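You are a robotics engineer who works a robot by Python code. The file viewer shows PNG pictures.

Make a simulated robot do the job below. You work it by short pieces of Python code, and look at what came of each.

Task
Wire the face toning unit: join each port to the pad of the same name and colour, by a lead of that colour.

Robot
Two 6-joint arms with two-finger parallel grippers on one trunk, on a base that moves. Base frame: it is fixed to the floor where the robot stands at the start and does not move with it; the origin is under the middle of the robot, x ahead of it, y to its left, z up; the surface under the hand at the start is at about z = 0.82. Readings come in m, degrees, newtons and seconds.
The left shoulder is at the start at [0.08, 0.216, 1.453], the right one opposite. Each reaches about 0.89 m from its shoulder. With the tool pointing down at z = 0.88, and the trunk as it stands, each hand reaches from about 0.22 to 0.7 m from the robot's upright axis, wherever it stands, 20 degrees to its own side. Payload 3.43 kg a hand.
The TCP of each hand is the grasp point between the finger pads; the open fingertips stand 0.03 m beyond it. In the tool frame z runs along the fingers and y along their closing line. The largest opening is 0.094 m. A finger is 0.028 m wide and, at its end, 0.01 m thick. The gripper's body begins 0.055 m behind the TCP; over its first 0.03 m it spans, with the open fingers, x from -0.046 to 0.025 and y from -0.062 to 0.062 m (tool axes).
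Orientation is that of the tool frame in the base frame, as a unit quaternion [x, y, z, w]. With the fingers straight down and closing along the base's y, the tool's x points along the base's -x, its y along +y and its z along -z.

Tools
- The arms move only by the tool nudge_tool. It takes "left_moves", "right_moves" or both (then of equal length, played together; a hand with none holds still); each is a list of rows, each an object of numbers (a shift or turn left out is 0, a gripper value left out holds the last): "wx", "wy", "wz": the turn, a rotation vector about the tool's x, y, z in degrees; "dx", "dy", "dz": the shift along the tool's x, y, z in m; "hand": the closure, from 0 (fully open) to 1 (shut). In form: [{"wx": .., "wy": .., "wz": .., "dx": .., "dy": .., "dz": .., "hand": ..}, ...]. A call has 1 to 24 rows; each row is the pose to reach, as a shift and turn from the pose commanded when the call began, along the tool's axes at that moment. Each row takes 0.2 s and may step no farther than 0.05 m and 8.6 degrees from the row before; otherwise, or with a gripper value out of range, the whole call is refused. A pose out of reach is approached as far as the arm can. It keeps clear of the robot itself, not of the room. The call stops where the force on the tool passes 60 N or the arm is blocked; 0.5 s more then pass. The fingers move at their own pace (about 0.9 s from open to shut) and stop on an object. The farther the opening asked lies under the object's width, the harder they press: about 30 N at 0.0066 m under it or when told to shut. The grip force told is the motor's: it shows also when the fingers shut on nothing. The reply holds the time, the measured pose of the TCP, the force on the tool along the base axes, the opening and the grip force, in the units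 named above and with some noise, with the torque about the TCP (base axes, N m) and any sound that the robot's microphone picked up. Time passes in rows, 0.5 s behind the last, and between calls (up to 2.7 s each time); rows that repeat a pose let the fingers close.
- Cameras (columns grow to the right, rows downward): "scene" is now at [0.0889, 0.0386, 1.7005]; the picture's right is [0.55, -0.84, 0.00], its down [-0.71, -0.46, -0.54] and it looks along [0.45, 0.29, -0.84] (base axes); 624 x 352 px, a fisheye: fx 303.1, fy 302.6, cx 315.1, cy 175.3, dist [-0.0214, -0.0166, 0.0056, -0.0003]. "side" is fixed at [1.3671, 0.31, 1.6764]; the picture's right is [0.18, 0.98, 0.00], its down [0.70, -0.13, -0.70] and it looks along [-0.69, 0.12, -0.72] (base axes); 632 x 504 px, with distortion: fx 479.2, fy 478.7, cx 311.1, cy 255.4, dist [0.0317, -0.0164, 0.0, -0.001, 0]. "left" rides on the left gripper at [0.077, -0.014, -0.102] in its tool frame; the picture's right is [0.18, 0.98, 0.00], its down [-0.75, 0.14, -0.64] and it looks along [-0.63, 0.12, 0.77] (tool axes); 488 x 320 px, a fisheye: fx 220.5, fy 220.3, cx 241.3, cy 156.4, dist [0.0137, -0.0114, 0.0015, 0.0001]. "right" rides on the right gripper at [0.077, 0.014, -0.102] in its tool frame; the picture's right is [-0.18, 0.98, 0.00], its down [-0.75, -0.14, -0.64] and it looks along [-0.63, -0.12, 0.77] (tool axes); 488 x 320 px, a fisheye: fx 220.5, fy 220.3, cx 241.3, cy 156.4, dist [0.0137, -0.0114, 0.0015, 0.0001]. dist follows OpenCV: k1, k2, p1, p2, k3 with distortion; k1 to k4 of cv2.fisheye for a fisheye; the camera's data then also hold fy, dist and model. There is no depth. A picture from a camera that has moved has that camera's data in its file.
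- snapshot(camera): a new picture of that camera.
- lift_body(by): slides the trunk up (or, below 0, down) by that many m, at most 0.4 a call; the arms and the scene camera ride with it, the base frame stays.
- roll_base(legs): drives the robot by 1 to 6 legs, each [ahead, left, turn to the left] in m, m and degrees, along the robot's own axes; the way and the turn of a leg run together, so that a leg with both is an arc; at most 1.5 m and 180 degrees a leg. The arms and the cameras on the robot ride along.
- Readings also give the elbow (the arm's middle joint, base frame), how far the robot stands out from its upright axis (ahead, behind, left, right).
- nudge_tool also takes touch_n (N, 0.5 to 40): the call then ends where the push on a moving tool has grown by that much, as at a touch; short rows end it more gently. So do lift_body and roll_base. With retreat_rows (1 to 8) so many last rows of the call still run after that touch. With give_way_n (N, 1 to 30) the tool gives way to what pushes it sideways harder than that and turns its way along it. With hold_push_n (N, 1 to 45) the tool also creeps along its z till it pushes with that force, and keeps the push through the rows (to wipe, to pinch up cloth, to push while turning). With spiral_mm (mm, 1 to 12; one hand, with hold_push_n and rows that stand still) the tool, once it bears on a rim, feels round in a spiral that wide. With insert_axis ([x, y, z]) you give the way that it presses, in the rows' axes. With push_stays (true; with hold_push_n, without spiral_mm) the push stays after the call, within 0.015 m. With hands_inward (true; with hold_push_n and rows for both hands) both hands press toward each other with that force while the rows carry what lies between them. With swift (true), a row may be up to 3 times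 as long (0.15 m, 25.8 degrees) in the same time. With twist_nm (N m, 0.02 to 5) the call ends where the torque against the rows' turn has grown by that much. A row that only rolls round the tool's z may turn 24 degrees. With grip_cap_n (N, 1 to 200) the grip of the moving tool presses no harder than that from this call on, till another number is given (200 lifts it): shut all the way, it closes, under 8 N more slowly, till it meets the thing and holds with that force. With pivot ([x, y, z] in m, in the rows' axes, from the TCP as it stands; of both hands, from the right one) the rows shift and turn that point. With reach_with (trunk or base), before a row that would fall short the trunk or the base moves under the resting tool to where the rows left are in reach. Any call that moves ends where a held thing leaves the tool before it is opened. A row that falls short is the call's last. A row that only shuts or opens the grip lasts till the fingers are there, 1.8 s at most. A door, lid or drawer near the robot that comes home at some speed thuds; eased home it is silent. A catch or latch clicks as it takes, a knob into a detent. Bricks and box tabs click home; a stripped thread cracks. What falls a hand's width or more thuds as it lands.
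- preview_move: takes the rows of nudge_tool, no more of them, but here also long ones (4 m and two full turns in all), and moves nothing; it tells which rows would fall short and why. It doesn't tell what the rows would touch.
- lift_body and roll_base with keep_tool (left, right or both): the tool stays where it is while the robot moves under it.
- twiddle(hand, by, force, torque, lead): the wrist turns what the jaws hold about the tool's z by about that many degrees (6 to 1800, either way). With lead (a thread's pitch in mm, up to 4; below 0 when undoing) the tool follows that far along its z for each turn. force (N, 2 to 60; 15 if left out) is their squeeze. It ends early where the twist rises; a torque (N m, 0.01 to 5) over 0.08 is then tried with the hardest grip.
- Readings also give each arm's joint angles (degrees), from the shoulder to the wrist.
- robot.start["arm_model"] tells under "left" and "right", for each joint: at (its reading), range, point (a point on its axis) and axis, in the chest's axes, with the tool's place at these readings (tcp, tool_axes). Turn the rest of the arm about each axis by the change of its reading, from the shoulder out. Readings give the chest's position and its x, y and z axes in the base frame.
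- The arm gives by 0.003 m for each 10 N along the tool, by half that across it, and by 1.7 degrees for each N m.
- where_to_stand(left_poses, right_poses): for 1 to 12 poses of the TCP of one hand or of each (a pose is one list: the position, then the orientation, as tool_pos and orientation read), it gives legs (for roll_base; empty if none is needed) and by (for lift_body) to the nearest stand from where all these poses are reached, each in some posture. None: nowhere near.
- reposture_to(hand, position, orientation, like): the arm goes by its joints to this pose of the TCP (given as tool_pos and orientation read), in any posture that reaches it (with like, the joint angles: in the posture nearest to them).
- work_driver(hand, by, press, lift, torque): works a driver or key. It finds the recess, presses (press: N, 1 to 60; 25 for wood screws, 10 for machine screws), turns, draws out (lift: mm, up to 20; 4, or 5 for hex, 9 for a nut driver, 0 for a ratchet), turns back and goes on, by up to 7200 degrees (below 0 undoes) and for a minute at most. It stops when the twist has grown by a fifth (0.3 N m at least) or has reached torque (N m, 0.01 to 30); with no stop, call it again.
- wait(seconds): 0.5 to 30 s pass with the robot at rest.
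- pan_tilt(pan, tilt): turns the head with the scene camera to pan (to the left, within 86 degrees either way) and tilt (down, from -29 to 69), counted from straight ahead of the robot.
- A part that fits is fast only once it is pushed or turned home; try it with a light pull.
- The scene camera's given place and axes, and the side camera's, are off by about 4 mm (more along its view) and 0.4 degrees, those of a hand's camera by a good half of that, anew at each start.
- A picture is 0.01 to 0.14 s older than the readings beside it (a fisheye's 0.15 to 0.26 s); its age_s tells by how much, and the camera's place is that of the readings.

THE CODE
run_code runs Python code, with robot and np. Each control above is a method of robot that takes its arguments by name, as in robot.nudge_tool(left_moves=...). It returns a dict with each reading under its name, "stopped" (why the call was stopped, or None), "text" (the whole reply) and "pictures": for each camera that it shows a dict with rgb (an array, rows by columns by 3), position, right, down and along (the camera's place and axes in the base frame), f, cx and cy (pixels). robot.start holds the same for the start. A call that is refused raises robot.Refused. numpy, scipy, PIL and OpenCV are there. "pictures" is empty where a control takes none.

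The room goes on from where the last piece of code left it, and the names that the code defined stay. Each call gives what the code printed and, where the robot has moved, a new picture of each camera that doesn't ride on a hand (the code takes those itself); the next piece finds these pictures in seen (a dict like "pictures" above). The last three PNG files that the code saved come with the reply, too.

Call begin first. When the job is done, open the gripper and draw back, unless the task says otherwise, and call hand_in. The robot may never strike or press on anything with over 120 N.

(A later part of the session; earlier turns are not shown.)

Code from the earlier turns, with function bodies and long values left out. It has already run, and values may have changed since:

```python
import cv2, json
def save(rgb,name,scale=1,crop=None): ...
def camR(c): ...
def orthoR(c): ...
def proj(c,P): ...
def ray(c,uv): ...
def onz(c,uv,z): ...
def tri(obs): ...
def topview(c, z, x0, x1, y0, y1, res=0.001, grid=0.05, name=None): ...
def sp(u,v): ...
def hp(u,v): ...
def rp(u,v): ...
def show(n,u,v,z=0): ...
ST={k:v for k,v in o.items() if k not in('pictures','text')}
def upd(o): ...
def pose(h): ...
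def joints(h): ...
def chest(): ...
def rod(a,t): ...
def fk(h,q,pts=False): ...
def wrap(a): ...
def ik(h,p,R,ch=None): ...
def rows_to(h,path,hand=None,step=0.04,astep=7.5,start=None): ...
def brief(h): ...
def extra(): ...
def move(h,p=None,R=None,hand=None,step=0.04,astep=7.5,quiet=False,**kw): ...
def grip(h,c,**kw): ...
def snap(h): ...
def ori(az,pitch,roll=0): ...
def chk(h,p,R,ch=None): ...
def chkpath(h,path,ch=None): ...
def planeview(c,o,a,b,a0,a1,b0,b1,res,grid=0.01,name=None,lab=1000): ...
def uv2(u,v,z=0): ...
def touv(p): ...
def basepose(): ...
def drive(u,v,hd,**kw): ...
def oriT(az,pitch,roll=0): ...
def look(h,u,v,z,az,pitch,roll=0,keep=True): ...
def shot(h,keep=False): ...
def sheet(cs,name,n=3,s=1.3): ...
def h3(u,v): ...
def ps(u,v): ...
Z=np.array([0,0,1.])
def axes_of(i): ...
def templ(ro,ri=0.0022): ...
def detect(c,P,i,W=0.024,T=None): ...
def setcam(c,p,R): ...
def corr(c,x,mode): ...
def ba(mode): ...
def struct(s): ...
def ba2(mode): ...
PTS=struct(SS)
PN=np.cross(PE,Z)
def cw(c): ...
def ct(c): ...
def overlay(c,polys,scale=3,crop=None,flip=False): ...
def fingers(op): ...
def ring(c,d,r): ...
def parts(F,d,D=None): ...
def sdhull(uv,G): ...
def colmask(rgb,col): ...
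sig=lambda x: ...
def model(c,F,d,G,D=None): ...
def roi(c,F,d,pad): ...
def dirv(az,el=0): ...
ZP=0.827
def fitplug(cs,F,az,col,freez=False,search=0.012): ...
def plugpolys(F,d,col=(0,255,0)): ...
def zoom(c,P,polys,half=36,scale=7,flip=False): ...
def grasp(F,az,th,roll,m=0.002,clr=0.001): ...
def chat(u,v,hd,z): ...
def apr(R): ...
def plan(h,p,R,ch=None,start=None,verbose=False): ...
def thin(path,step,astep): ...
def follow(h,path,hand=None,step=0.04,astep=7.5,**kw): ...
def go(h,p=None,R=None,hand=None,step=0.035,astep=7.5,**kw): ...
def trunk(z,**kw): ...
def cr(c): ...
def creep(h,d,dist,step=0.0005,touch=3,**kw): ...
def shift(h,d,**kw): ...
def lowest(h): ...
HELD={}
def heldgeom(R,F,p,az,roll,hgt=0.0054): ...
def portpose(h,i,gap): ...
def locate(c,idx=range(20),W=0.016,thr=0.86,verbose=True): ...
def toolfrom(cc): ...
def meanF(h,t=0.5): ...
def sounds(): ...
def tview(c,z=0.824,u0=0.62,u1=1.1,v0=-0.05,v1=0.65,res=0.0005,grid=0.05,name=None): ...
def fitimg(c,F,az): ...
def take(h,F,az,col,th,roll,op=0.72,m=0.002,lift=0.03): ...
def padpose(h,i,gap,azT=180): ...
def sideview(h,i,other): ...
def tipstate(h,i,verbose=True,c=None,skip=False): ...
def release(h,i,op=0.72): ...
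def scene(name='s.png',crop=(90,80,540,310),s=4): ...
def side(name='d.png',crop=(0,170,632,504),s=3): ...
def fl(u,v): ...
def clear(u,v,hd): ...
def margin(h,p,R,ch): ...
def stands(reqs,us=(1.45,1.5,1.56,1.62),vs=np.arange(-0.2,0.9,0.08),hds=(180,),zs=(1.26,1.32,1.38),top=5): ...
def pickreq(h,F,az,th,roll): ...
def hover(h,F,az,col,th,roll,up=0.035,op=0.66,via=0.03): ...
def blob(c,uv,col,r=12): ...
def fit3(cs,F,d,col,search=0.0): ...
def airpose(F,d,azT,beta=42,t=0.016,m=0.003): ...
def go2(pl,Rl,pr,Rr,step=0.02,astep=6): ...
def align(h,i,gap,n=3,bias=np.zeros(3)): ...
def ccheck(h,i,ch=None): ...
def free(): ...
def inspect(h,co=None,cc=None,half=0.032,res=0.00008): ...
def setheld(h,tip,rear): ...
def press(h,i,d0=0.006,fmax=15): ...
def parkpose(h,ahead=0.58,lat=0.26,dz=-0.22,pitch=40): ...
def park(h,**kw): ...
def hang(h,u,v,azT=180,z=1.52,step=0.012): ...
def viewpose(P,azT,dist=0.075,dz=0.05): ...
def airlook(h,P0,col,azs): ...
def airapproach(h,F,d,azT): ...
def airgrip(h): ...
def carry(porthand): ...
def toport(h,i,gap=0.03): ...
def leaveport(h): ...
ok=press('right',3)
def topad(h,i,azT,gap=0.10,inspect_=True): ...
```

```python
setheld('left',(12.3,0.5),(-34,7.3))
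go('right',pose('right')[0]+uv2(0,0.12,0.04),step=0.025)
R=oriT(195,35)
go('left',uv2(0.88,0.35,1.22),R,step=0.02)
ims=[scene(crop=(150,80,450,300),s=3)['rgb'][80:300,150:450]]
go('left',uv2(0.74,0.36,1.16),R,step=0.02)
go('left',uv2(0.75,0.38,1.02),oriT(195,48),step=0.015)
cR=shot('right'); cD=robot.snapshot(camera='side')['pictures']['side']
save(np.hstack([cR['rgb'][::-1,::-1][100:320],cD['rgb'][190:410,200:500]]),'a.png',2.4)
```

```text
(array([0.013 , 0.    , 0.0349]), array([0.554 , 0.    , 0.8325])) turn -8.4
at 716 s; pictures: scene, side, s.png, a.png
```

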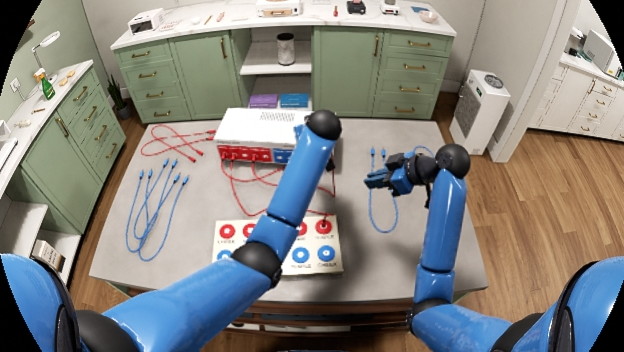

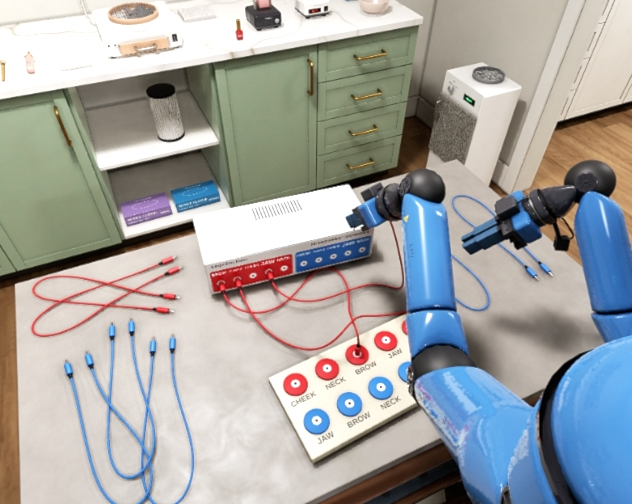

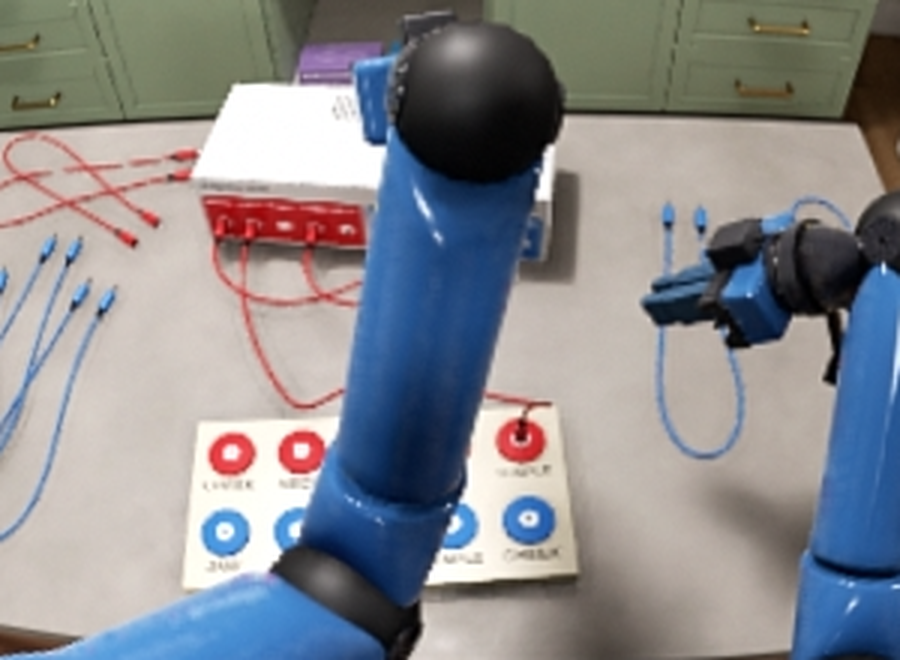

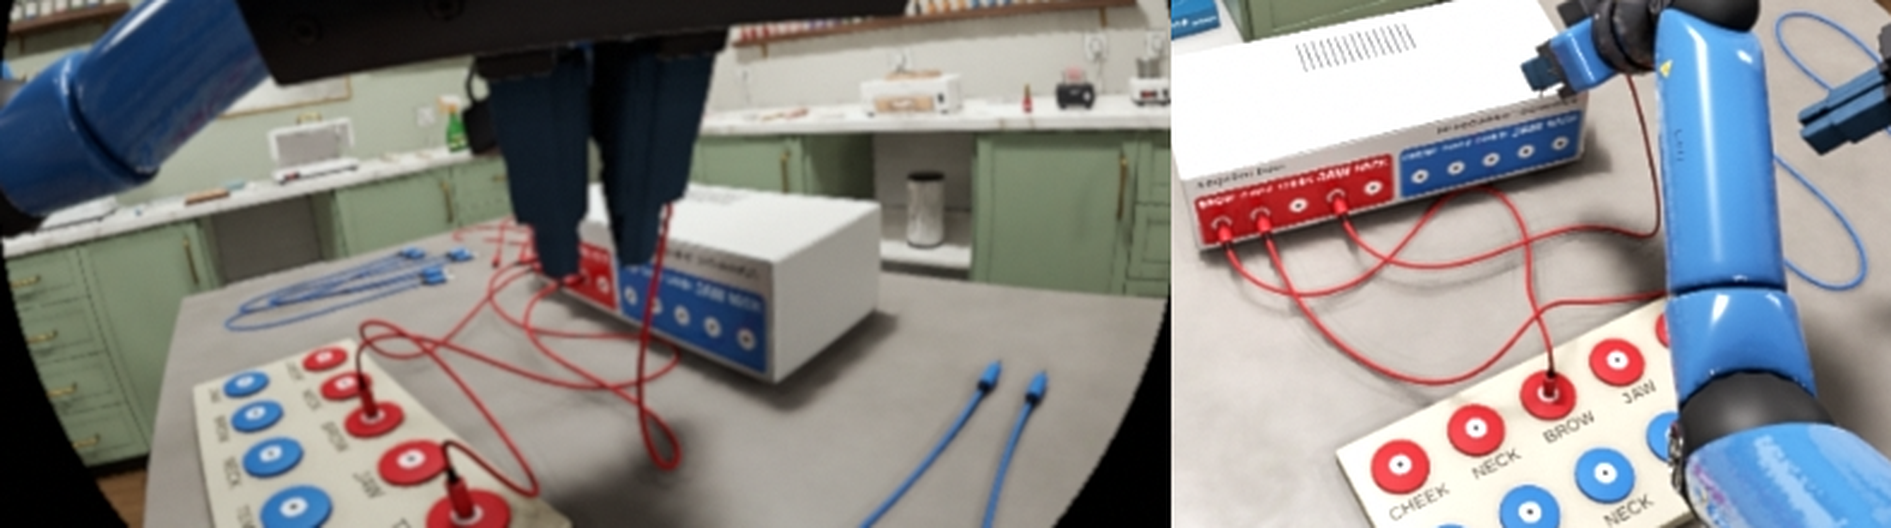

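```python
p,R=padpose('left',13,0.10,185); go('left',p,R,step=0.012)
topad('left',13,185,0.085)
```

```text
at depth (np.float64(36.5), array([-28.,   3.,   0., 106., -15., -79.,  26.])) hover (np.float64(24.4), array([-28.,   6.,   0., 115., -15., -91.,  23.]))
(np.float64(20.9), array([ -8.,  18.,   0., 102.,  38., -94., -49.]))
sockets [7, 8, 9, 13, 16, 17] shift mm [ 0.3  0.5 -1.3] rms px 0.09
sockets [10, 11, 13] shift mm [0.  0.7 1.1] rms px 0.06
gap 86.2 lateral [0.7 2.1 0. ] tilt 0.2
left view dist 0.186 off-normal 21
at 729 s; pictures: scene, side, a.png, b.png
```

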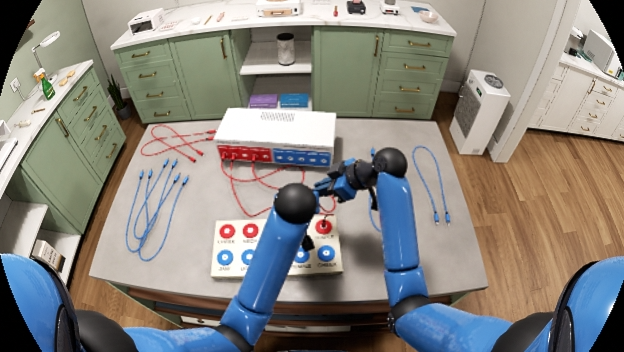

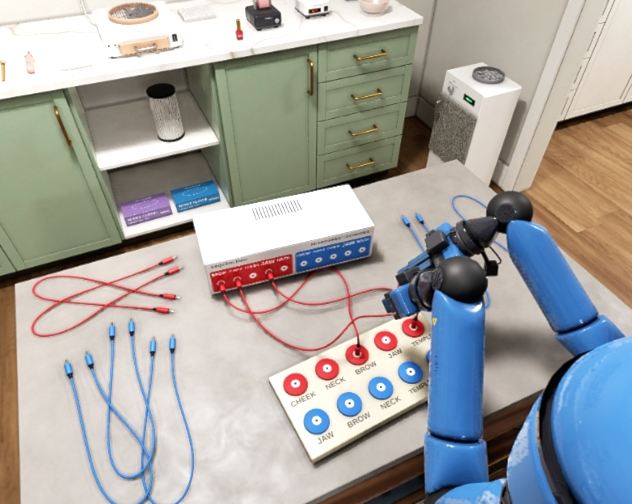

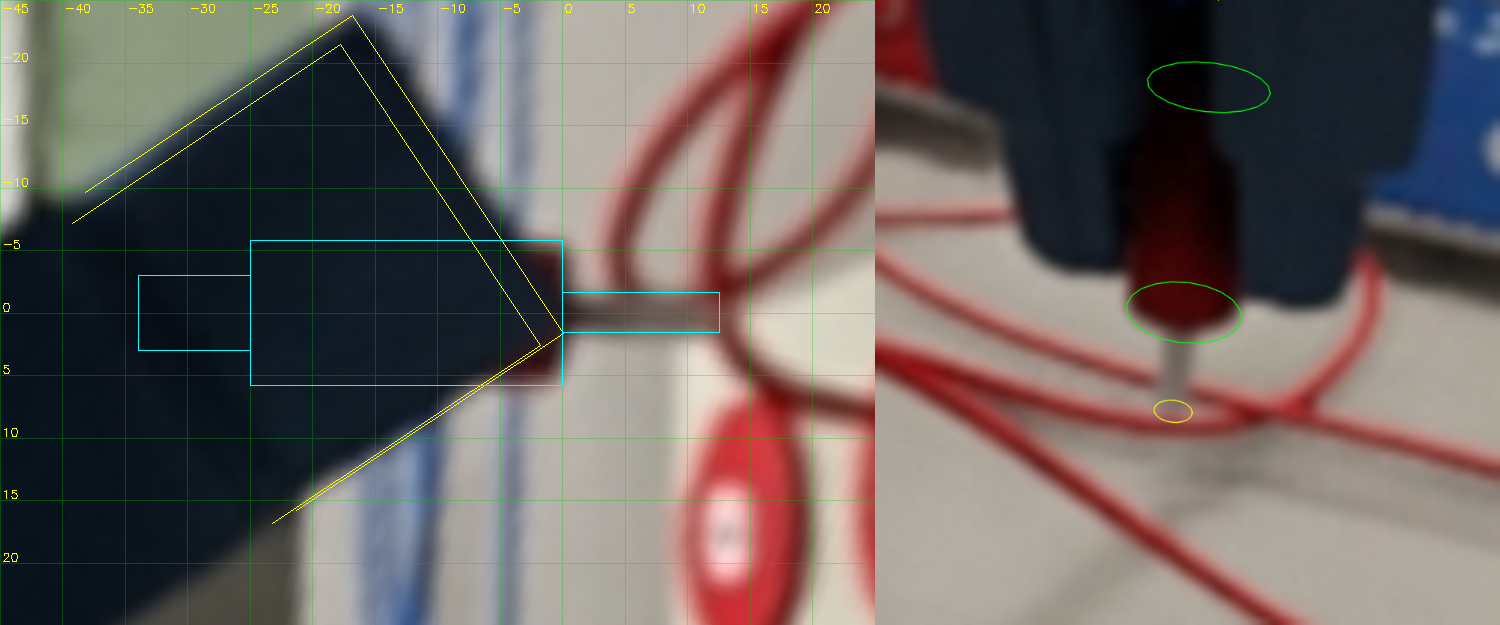

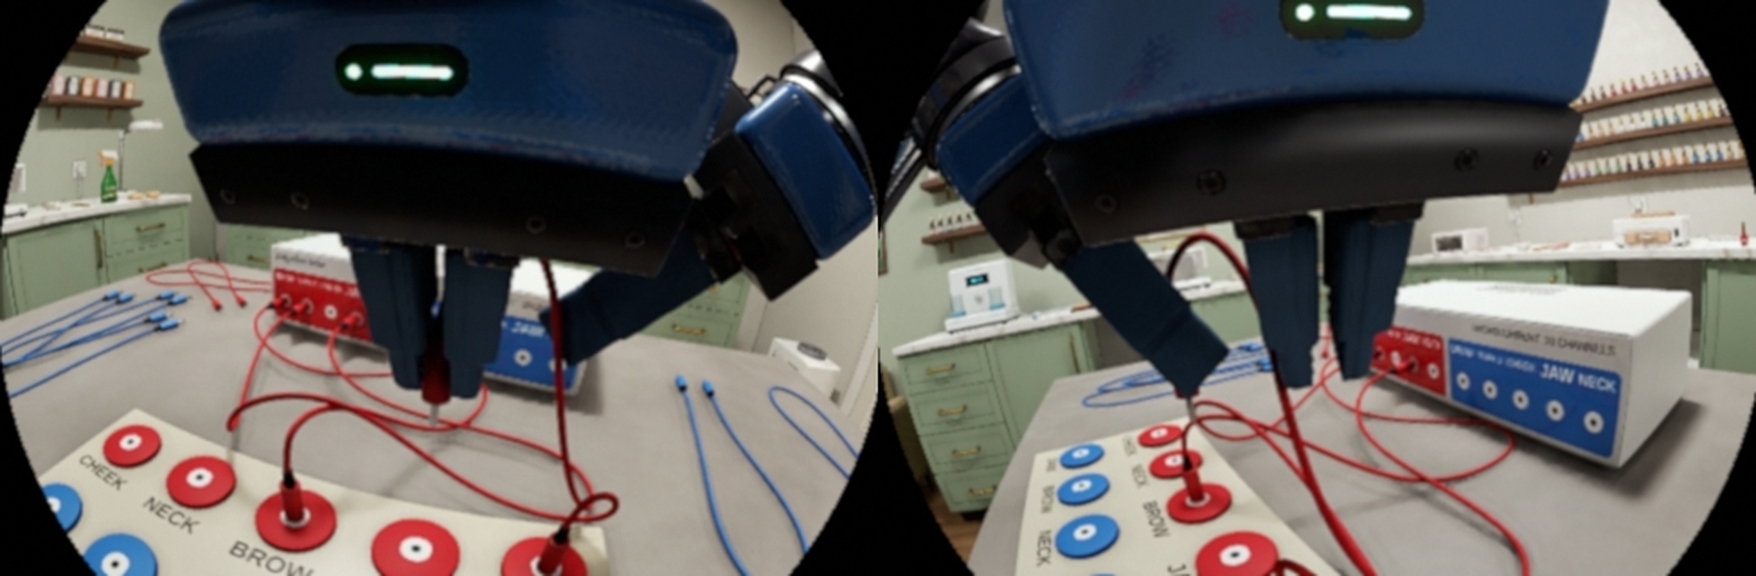

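```python
setheld('left',(12.5,0.3),(-34,0.3))
go('right',pose('right')[0]+uv2(0,0.10,0.03),step=0.025)
p,R=padpose('left',13,0.015,185); go('left',p,R,step=0.012)
align('left',13,0.006,3)
im,cL,_=sideview('left',13,None)
ok=press('left',13)
if ok: save(np.hstack([cv2.resize(im,(720,720)),release('left',13)]),'a.png')
```

```text
(array([0.0132, 0.    , 0.0347]), array([0.554 , 0.    , 0.8325])) turn 0.0
sockets [10, 11, 13, 16, 17] shift mm [ 0.4  1.5 -0.5] rms px 0.25
gap 15.2 lateral [0.2 0.2 0. ] tilt 0.1
sockets [10, 11, 13, 16, 17] shift mm [ 0.2  0.5 -0.1] rms px 0.32
gap 6.5 lateral [-0.2  0.1  0. ] tilt 0.2
sockets [10, 11, 13, 16, 17] shift mm [-0.3  0.7  0.5] rms px 0.30
gap 5.8 lateral [0.3 0.2 0. ] tilt 0.2
sockets [10, 11, 13, 16, 17] shift mm [-0.1  0.8  0.6] rms px 0.29
gap 5.9 lateral [0.4 0.3 0. ] tilt 0.2
  enter gap -2.5 Fn 1.8 side [-2.1  1.9  0. ]  []
  push gap -8.2 Fn 7.8 side [-2.  1.  0.]  []
  push gap -13.1 Fn 11.9 side [-1.4  0.1  0. ]  ['heard: snap']
  ease gap -13.4 Fn 4.4 side [-0.4  2.2  0. ]  []
  ease gap -13.2 Fn 1.0 side [-0.9  2.6  0. ]  []
  ease gap -13.2 Fn -1.2 side [-1.   2.6  0. ]  []
  ease gap -13.2 Fn -2.5 side [-1.5  3.2  0. ]  []
HOLDS
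released 13 []
at 762 s; pictures: scene, side, a.png
```

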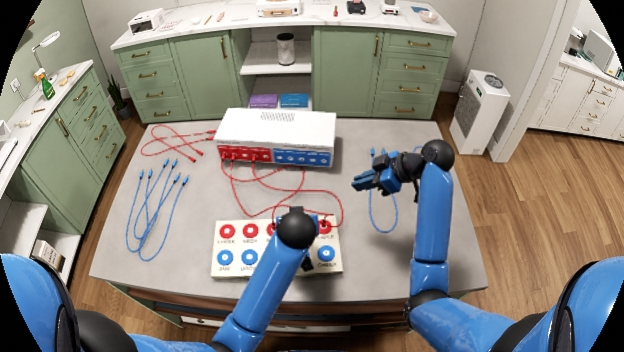

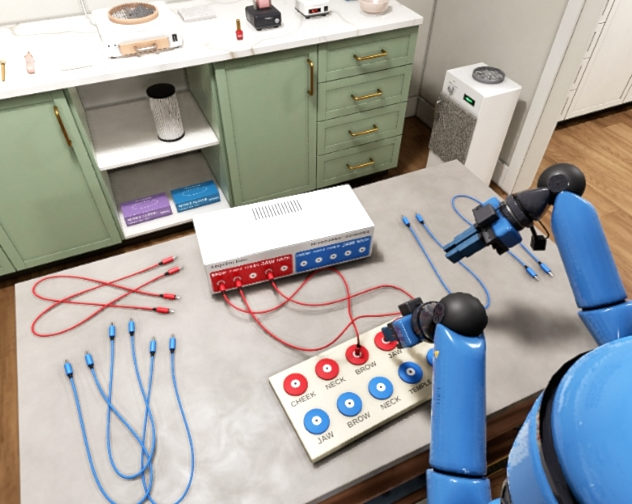

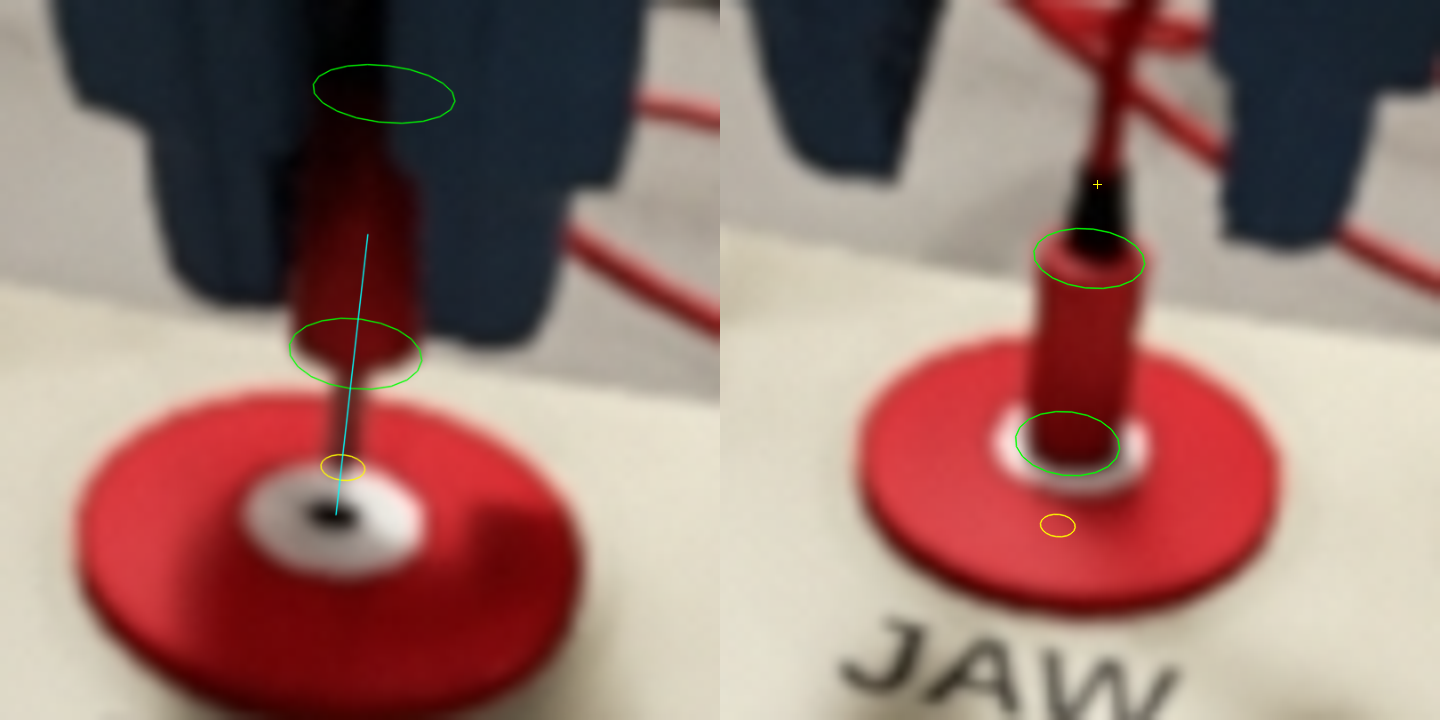

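```python
p,R=pose('left'); go('left',p+uv2(0.015,0,0.07),R,step=0.02)
trunk(1.42); park('left'); park('right')
drive(1.45,0.02,180); trunk(1.30)
print(chk('left',uv2(0.66,-0.20,0.97),oriT(180,60)))
go('left',uv2(0.66,-0.20,0.97),oriT(180,60),hand=0.0); c1=cw(shot('left'))
go('left',uv2(0.62,-0.12,0.93),oriT(190,52)); c2=cw(shot('left'))
save(c1['rgb'][::-1,::-1][110:],'a.png',3.5); save(c2['rgb'][::-1,::-1][110:],'b.png',3.5)
```

```text
>> stops so far: 1
base [   1.451    0.014 -179.967] odo [1.4042, 0.3541, -166.4] chest [1.4073, 0.3547, 1.42] stop None
(np.float64(37.3), array([ -0.,  48.,   0.,  60.,  -0., -78.,   0.]))
at 779 s; pictures: scene, side, a.png, b.png
```

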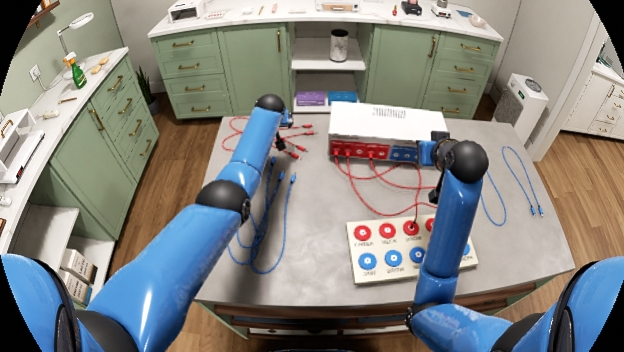

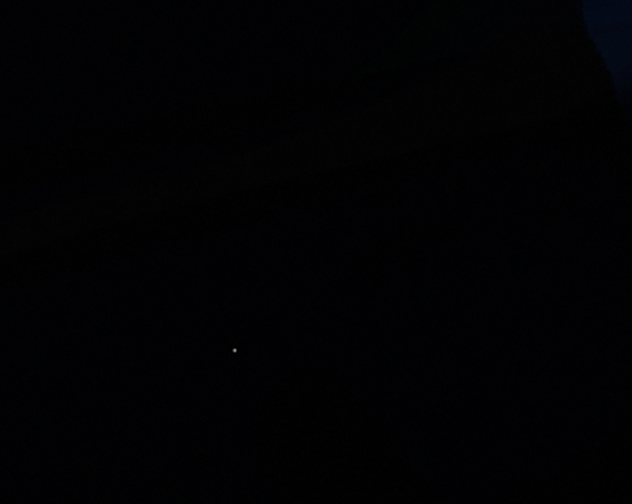

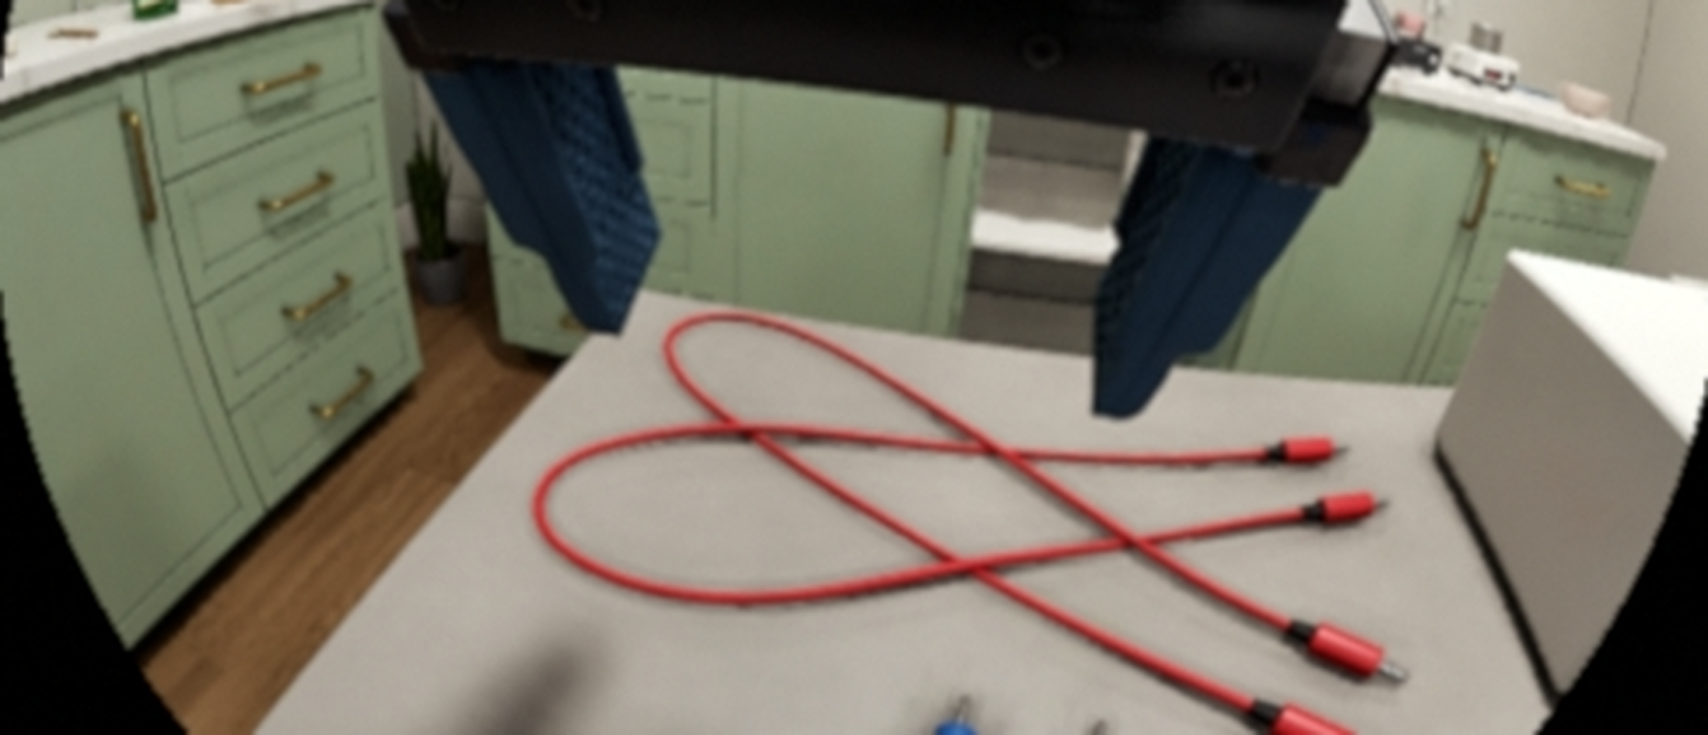

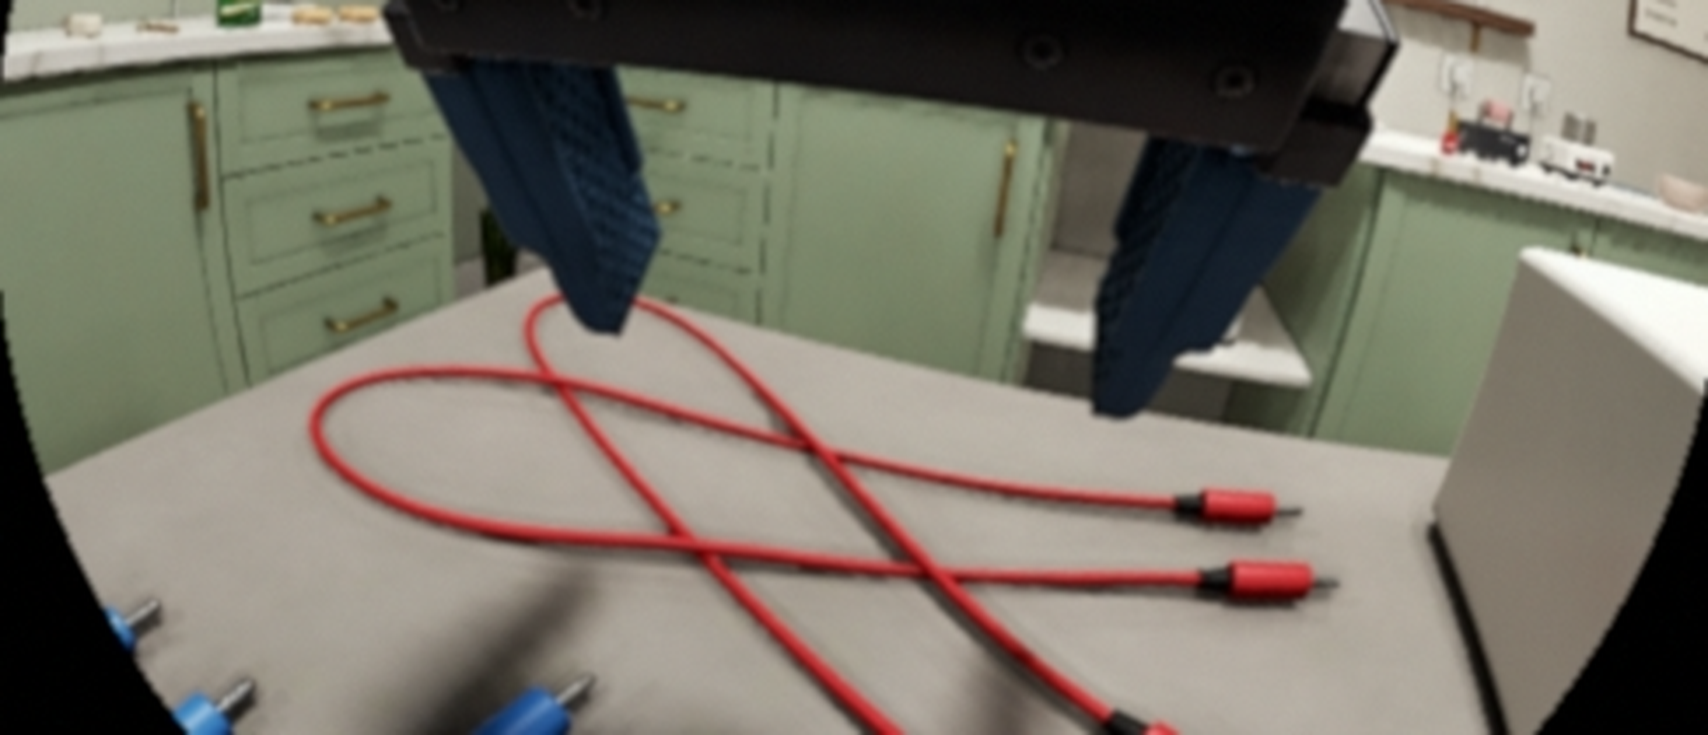

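```python
def fb(u,v,s=3.5,y0=110): return (487-(u/s-0.5+0.5/s),319-(v/s-0.5+0.5/s+y0))
Fa1,aza1,e=fitplug([c1],onz(c1,fb(1378,664),ZP),72,'r'); print(touv(Fa1),aza1-13.6,e)
Fb2,azb2,e=fitplug([c2],onz(c2,fb(1308,581),ZP),112,'r'); print(touv(Fb2),azb2-13.6,e)
for h in('left','right'):
    o_=stands(pickreq(h,Fa1,aza1,70,0),us=np.arange(0.6,1.5,0.08).round(2),vs=(-0.4,-0.48,-0.56,-0.64,-0.70),hds=(90,105,120,135,150),zs=(1.3,1.4),top=12)
```

```text
[ 0.6352 -0.0213  0.827 ] 57.71979940477508 0.17012233934479146
[0.5502 0.0068 0.827 ] 97.23774596287241 0.15997516590281055
[(30.6, np.float64(0.76), -0.7, 90, 1.4), (30.5, np.float64(0.6), -0.64, 90, 1.4), (29.0, np.float64(0.84), -0.7, 90, 1.4), (27.9, np.float64(0.68), -0.7, 90, 1.4), (27.8, np.float64(0.92), -0.7, 90, 1.4), (27.5, np.float64(0.68), -0.64, 90, 1.4), (26.0, np.float64(0.68), -0.7, 105, 1.3), (25.2, np.float64(0.76), -0.64, 90, 1.4), (24.1, np.float64(1.08), -0.64, 90, 1.4), (23.5, np.float64(0.84), -0.64, 90, 1.4), (22.9, np.float64(0.76), -0.7, 105, 1.3), (22.4, np.float64(0.92), -0.64, 90, 1.4)]
[(24.1, np.float64(0.68), -0.7, 105, 1.4), (23.1, np.float64(0.6), -0.7, 105, 1.4), (22.8, np.float64(0.6), -0.64, 90, 1.4), (21.0, np.float64(0.68), -0.64, 90, 1.4), (19.0, np.float64(0.68), -0.7, 90, 1.3), (15.8, np.float64(0.76), -0.64, 90, 1.3), (15.5, np.float64(0.6), -0.7, 90, 1.4), (15.0, np.float64(0.6), -0.7, 90, 1.3), (14.4, np.float64(0.76), -0.7, 105, 1.3), (10.3, np.float64(0.68), -0.64, 90, 1.3), (10.0, np.float64(0.68), -0.7, 105, 1.3), (8.0, np.float64(0.6), -0.7, 105, 1.3)]
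at 779 s; pictures: none, as the robot has not moved
```

```python
go('left',pose('left')[0]+uv2(0.1,0,0.08),oriT(185,45)); park('left'); trunk(1.42)
drive(1.58,0.0,180)
if not ST['stopped']: drive(1.58,-0.68,180)
if not ST['stopped']: drive(1.58,-0.68,90)
if not ST['stopped']: drive(0.92,-0.67,90)
cS=scene(crop=(90,20,540,310),s=3)
```

```text
>> stops so far: 1
base [   1.581    0.001 -179.985] odo [1.5353, 0.3724, -166.3] chest [1.5362, 0.3727, 1.4196] stop None
  >> stops so far: 1
base [  1.577  -0.68  179.844] odo [1.6919, -0.2891, -166.7] chest [1.6931, -0.2898, 1.4195] stop None
  >> stops so far: 1
base [ 1.581 -0.679 90.493] odo [1.6932, -0.2887, 104.2] chest [1.6959, -0.2878, 1.4201] stop None
  >> stops so far: 1
base [ 0.916 -0.672 90.328] odo [1.0458, -0.4379, 103.7] chest [1.0483, -0.4373, 1.4195] stop None
at 800 s; pictures: scene, side, s.png
```

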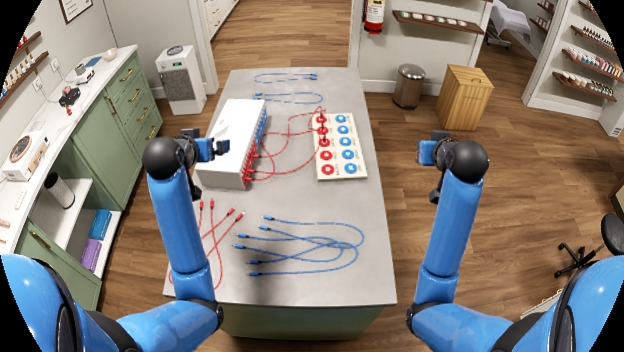

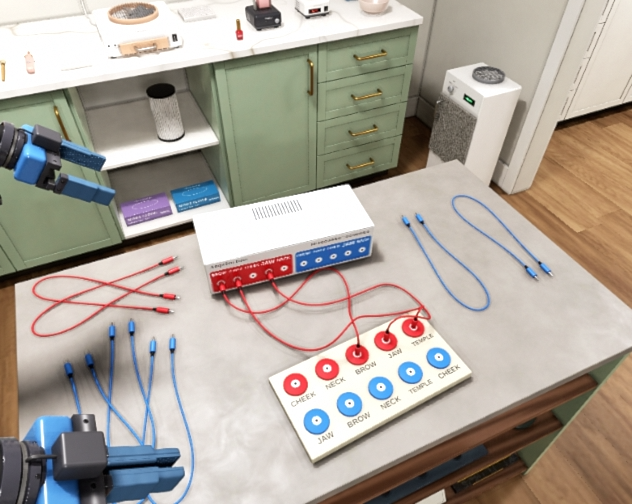

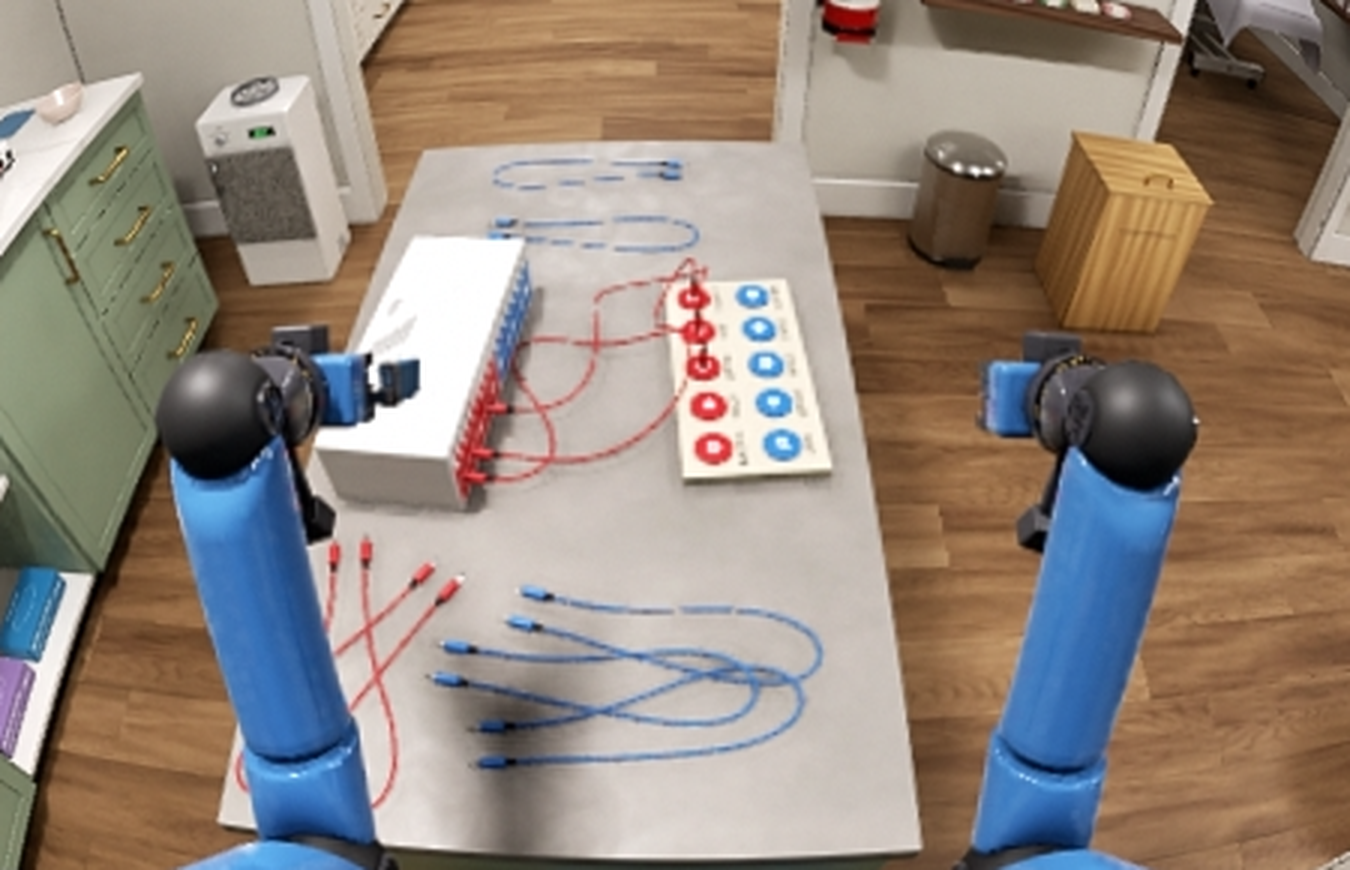

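```python
def fitfront(c,F,az,col):
    d=dirv(az); G=roi(c,F,d,5); k=sdhull(proj(c,ring(F-d*0.002,d,0.009)),G)<3; G=G[k]; M=colmask(c['rgb'],col)[G[:,1],G[:,0]]
    ss=np.arange(-0.004,0.0041,0.0002); e=[((model(c,F+d*s,d,G)-M)**2).sum() for s in ss]; return ss[int(np.argmin(e))]
def take(h,F,az,col,th,roll,op=0.72,m=0.002,lift=0.03):
    p,R,_,_=grasp(F+dirv(az)*0.0015,az,th,roll,m)
    go(h,p+Z*0.018,R,hand=op,step=0.015)
    go(h,p+Z*0.004,R,step=0.007)
    creep(h,-Z,0.010,0.0005,3); lo=lowest(h); print('touch at %.4f'%lo,'stopped' if ST['stopped'] else 'NO TOUCH',ST[h+'_wrist_force'])
    if abs(lo-0.8205)>0.0025: raise RuntimeError('touch height off')
    shift(h,Z*0.0008)
    c0=shot(h); c=cr(c0); zt=lowest(h)-0.0004
    F2,az2,e=fitplug([c],np.array([F[0],F[1],zt+0.0058]),az,col,search=0); s=fitfront(c,F2,az2,col); F2=F2+dirv(az2)*s
    grip(h,1.0)
    if not 0.0095<ST[h+'_opening']<0.0125: print('BAD GRIP')
    a=apr(c0['tR'])[0]
    HELD[h]=heldgeom(c0['tR'],F2,c0['tp'],a,roll); print('held',HELD[h],'daz %.1f err %.2f front %.1f'%(wrap(az2-a),e,s*1000),'moved',np.round((F2-F)*1000,1))
    c1=shot(h)
    if lift: shift(h,Z*lift,step=0.01)
    c2=shot(h); f,d=HELD[h]
    return np.hstack([fitimg(c,F2,az2)]+[zoom(ct(x),f-d*0.012,plugpolys(f,d),40,8) for x in(c1,c2)])
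trunk(1.38); print([round(margin(*r,chest())) for r in pickreq('left',Fa1,aza1,70,0)])
F,az,c=hover('left',Fa1,aza1,'r',70,0,via=0.06)
save(np.hstack([fitimg(c,F,az),cv2.resize(c['rgb'],(976,640),interpolation=cv2.INTER_CUBIC)]),'b.png')
save(take('left',F,az,'r',70,0),'a.png'); brief('left')
```

```text
[36, 23]
plug [0.6215 0.1273 0.827 ] az 69.4 err 0.21
touch at 0.8201 stopped [-1.2, -0.5, 1.0]
  >> left_mean force: [0.23, -0.34, -0.07] | right_mean force: [-0.08, 0.15, -0.37] | left joints allow a turn about the tool's z of: [120.0, -220.0] | stops so far: 1
left t 812.8 pos [0.6116, 0.1022, 0.8543] F [0.1, 0.2, 0.6] open 0.0107 grip 30.4 q [13.6, 25.2, 0.0, 67.3, 15.2, -79.4, -49.6] stop: None
held (array([-0.0167,  0.    ,  0.0355]), array([-0.9388,  0.    ,  0.3446])) daz 1.1 err 0.17 front 1.8 moved [-1.   1.1  0.1]
left t 814.8 pos [0.613, 0.1027, 0.8853] F [0.2, 1.0, -0.1] open 0.0107 grip 30.3 q [13.5, 25.0, 0.0, 73.2, 15.0, -84.8, -48.1] stop: None
at 815 s; pictures: scene, side, b.png, a.png
```

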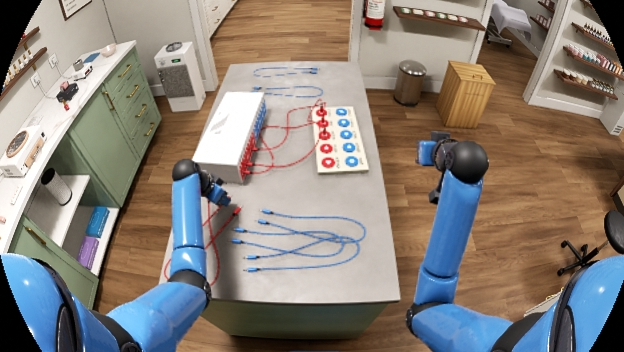

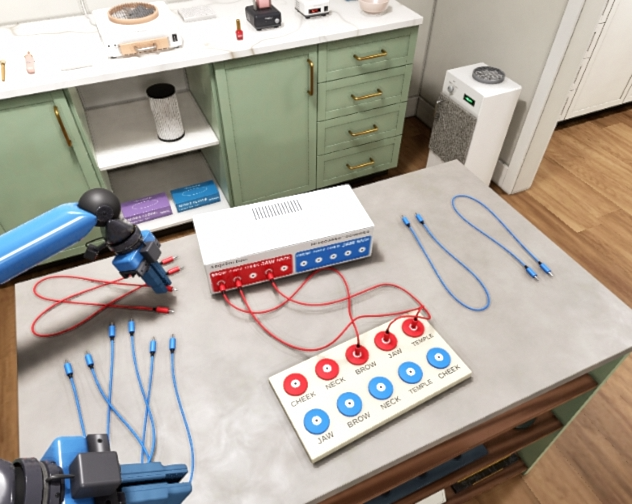

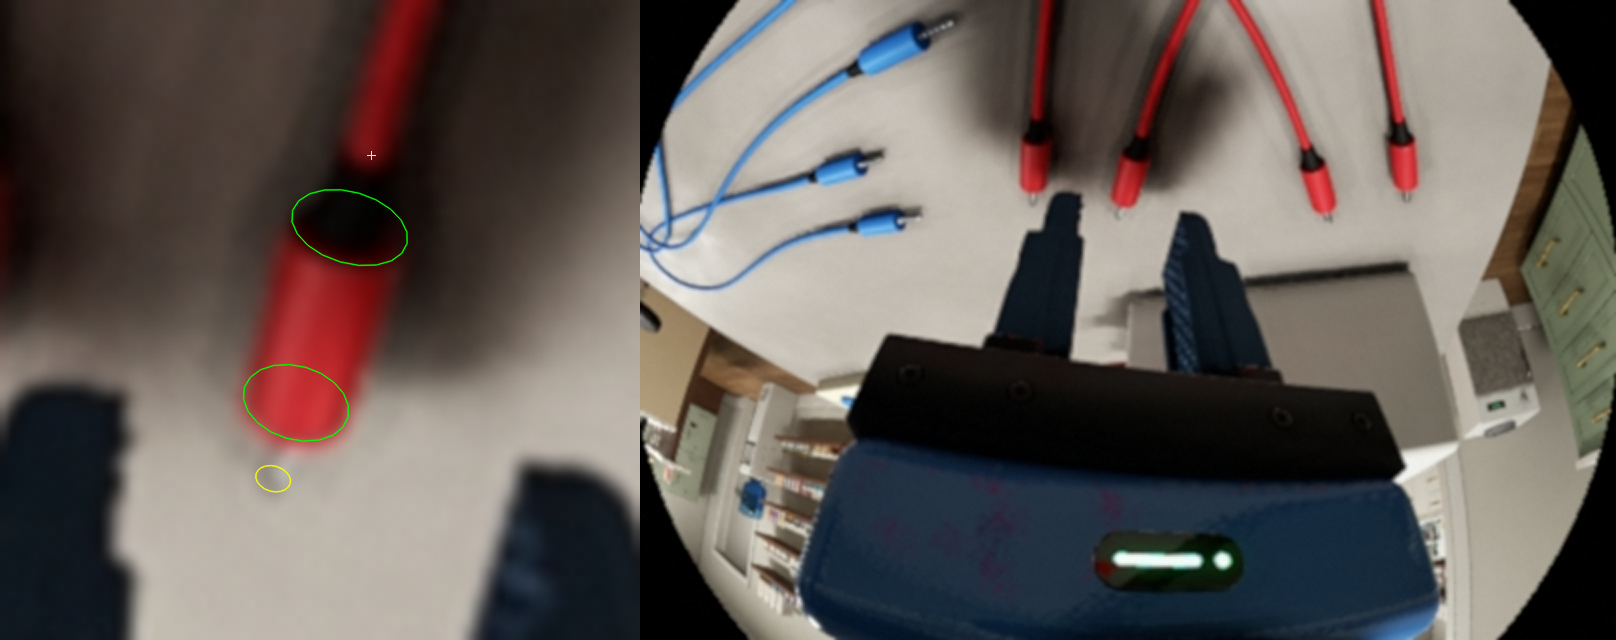

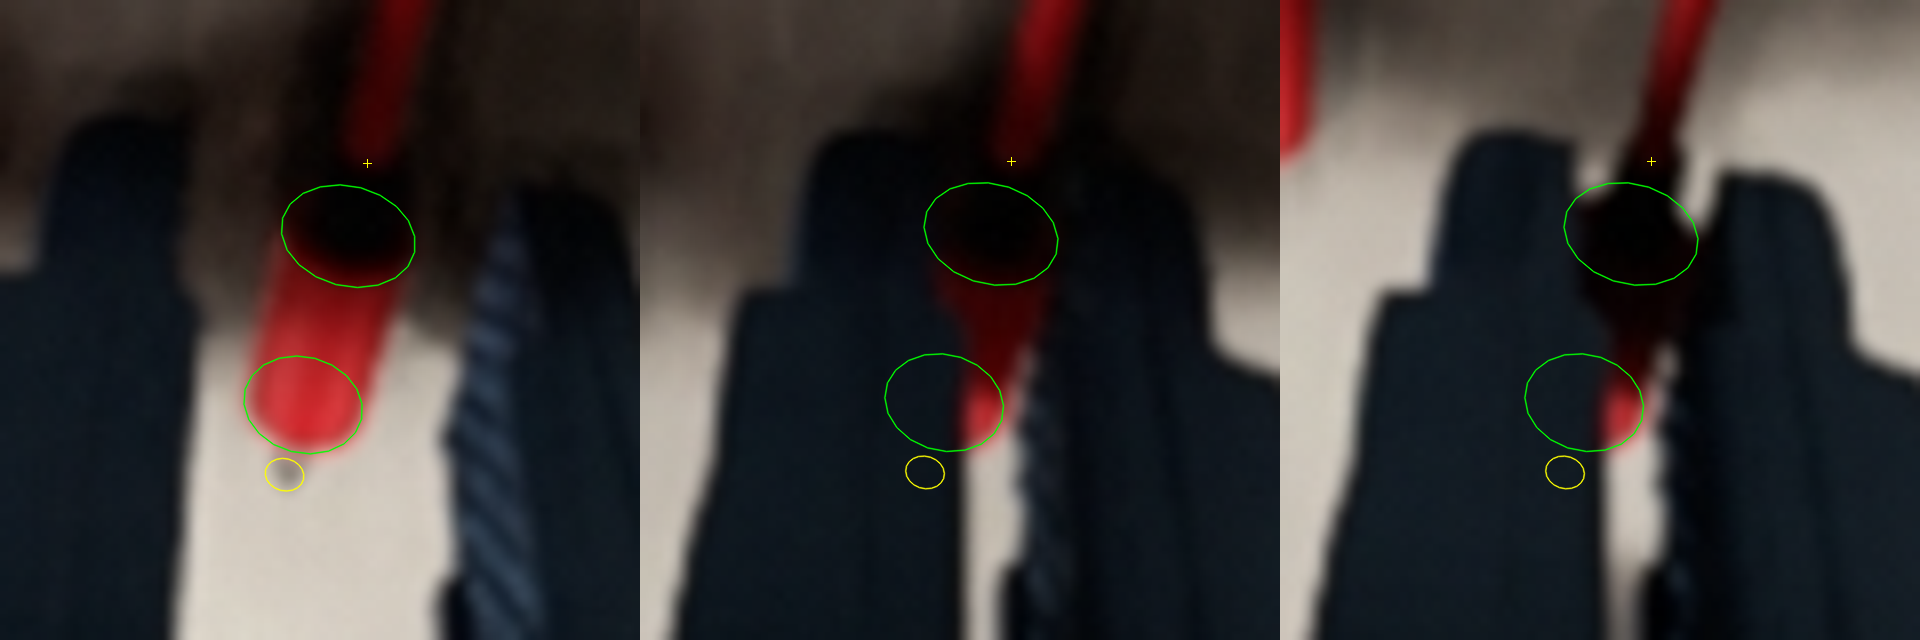

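```python
def sd(crop=(0,180,260,400)):
    return robot.snapshot(camera='side')['pictures']['side']['rgb'][crop[1]:crop[3],crop[0]:crop[2]]
ims=[]
for p,R in [(uv2(0.60,-0.08,1.0),oriT(70,50)),(uv2(0.58,-0.10,1.12),oriT(80,30)),(uv2(0.58,-0.10,1.22),oriT(85,15))]:
    go('left',p,R,step=0.01); ims.append(sd())
save(np.hstack(ims),'a.png',2.4); brief('left')
```

```text
left t 824.0 pos [0.5878, 0.0381, 1.2186] F [0.2, -1.1, -1.1] open 0.0107 grip 29.8 q [24.8, 12.0, 0.0, 132.5, 30.2, -74.0, -17.5] stop: None
at 824 s; pictures: scene, side, a.png
```

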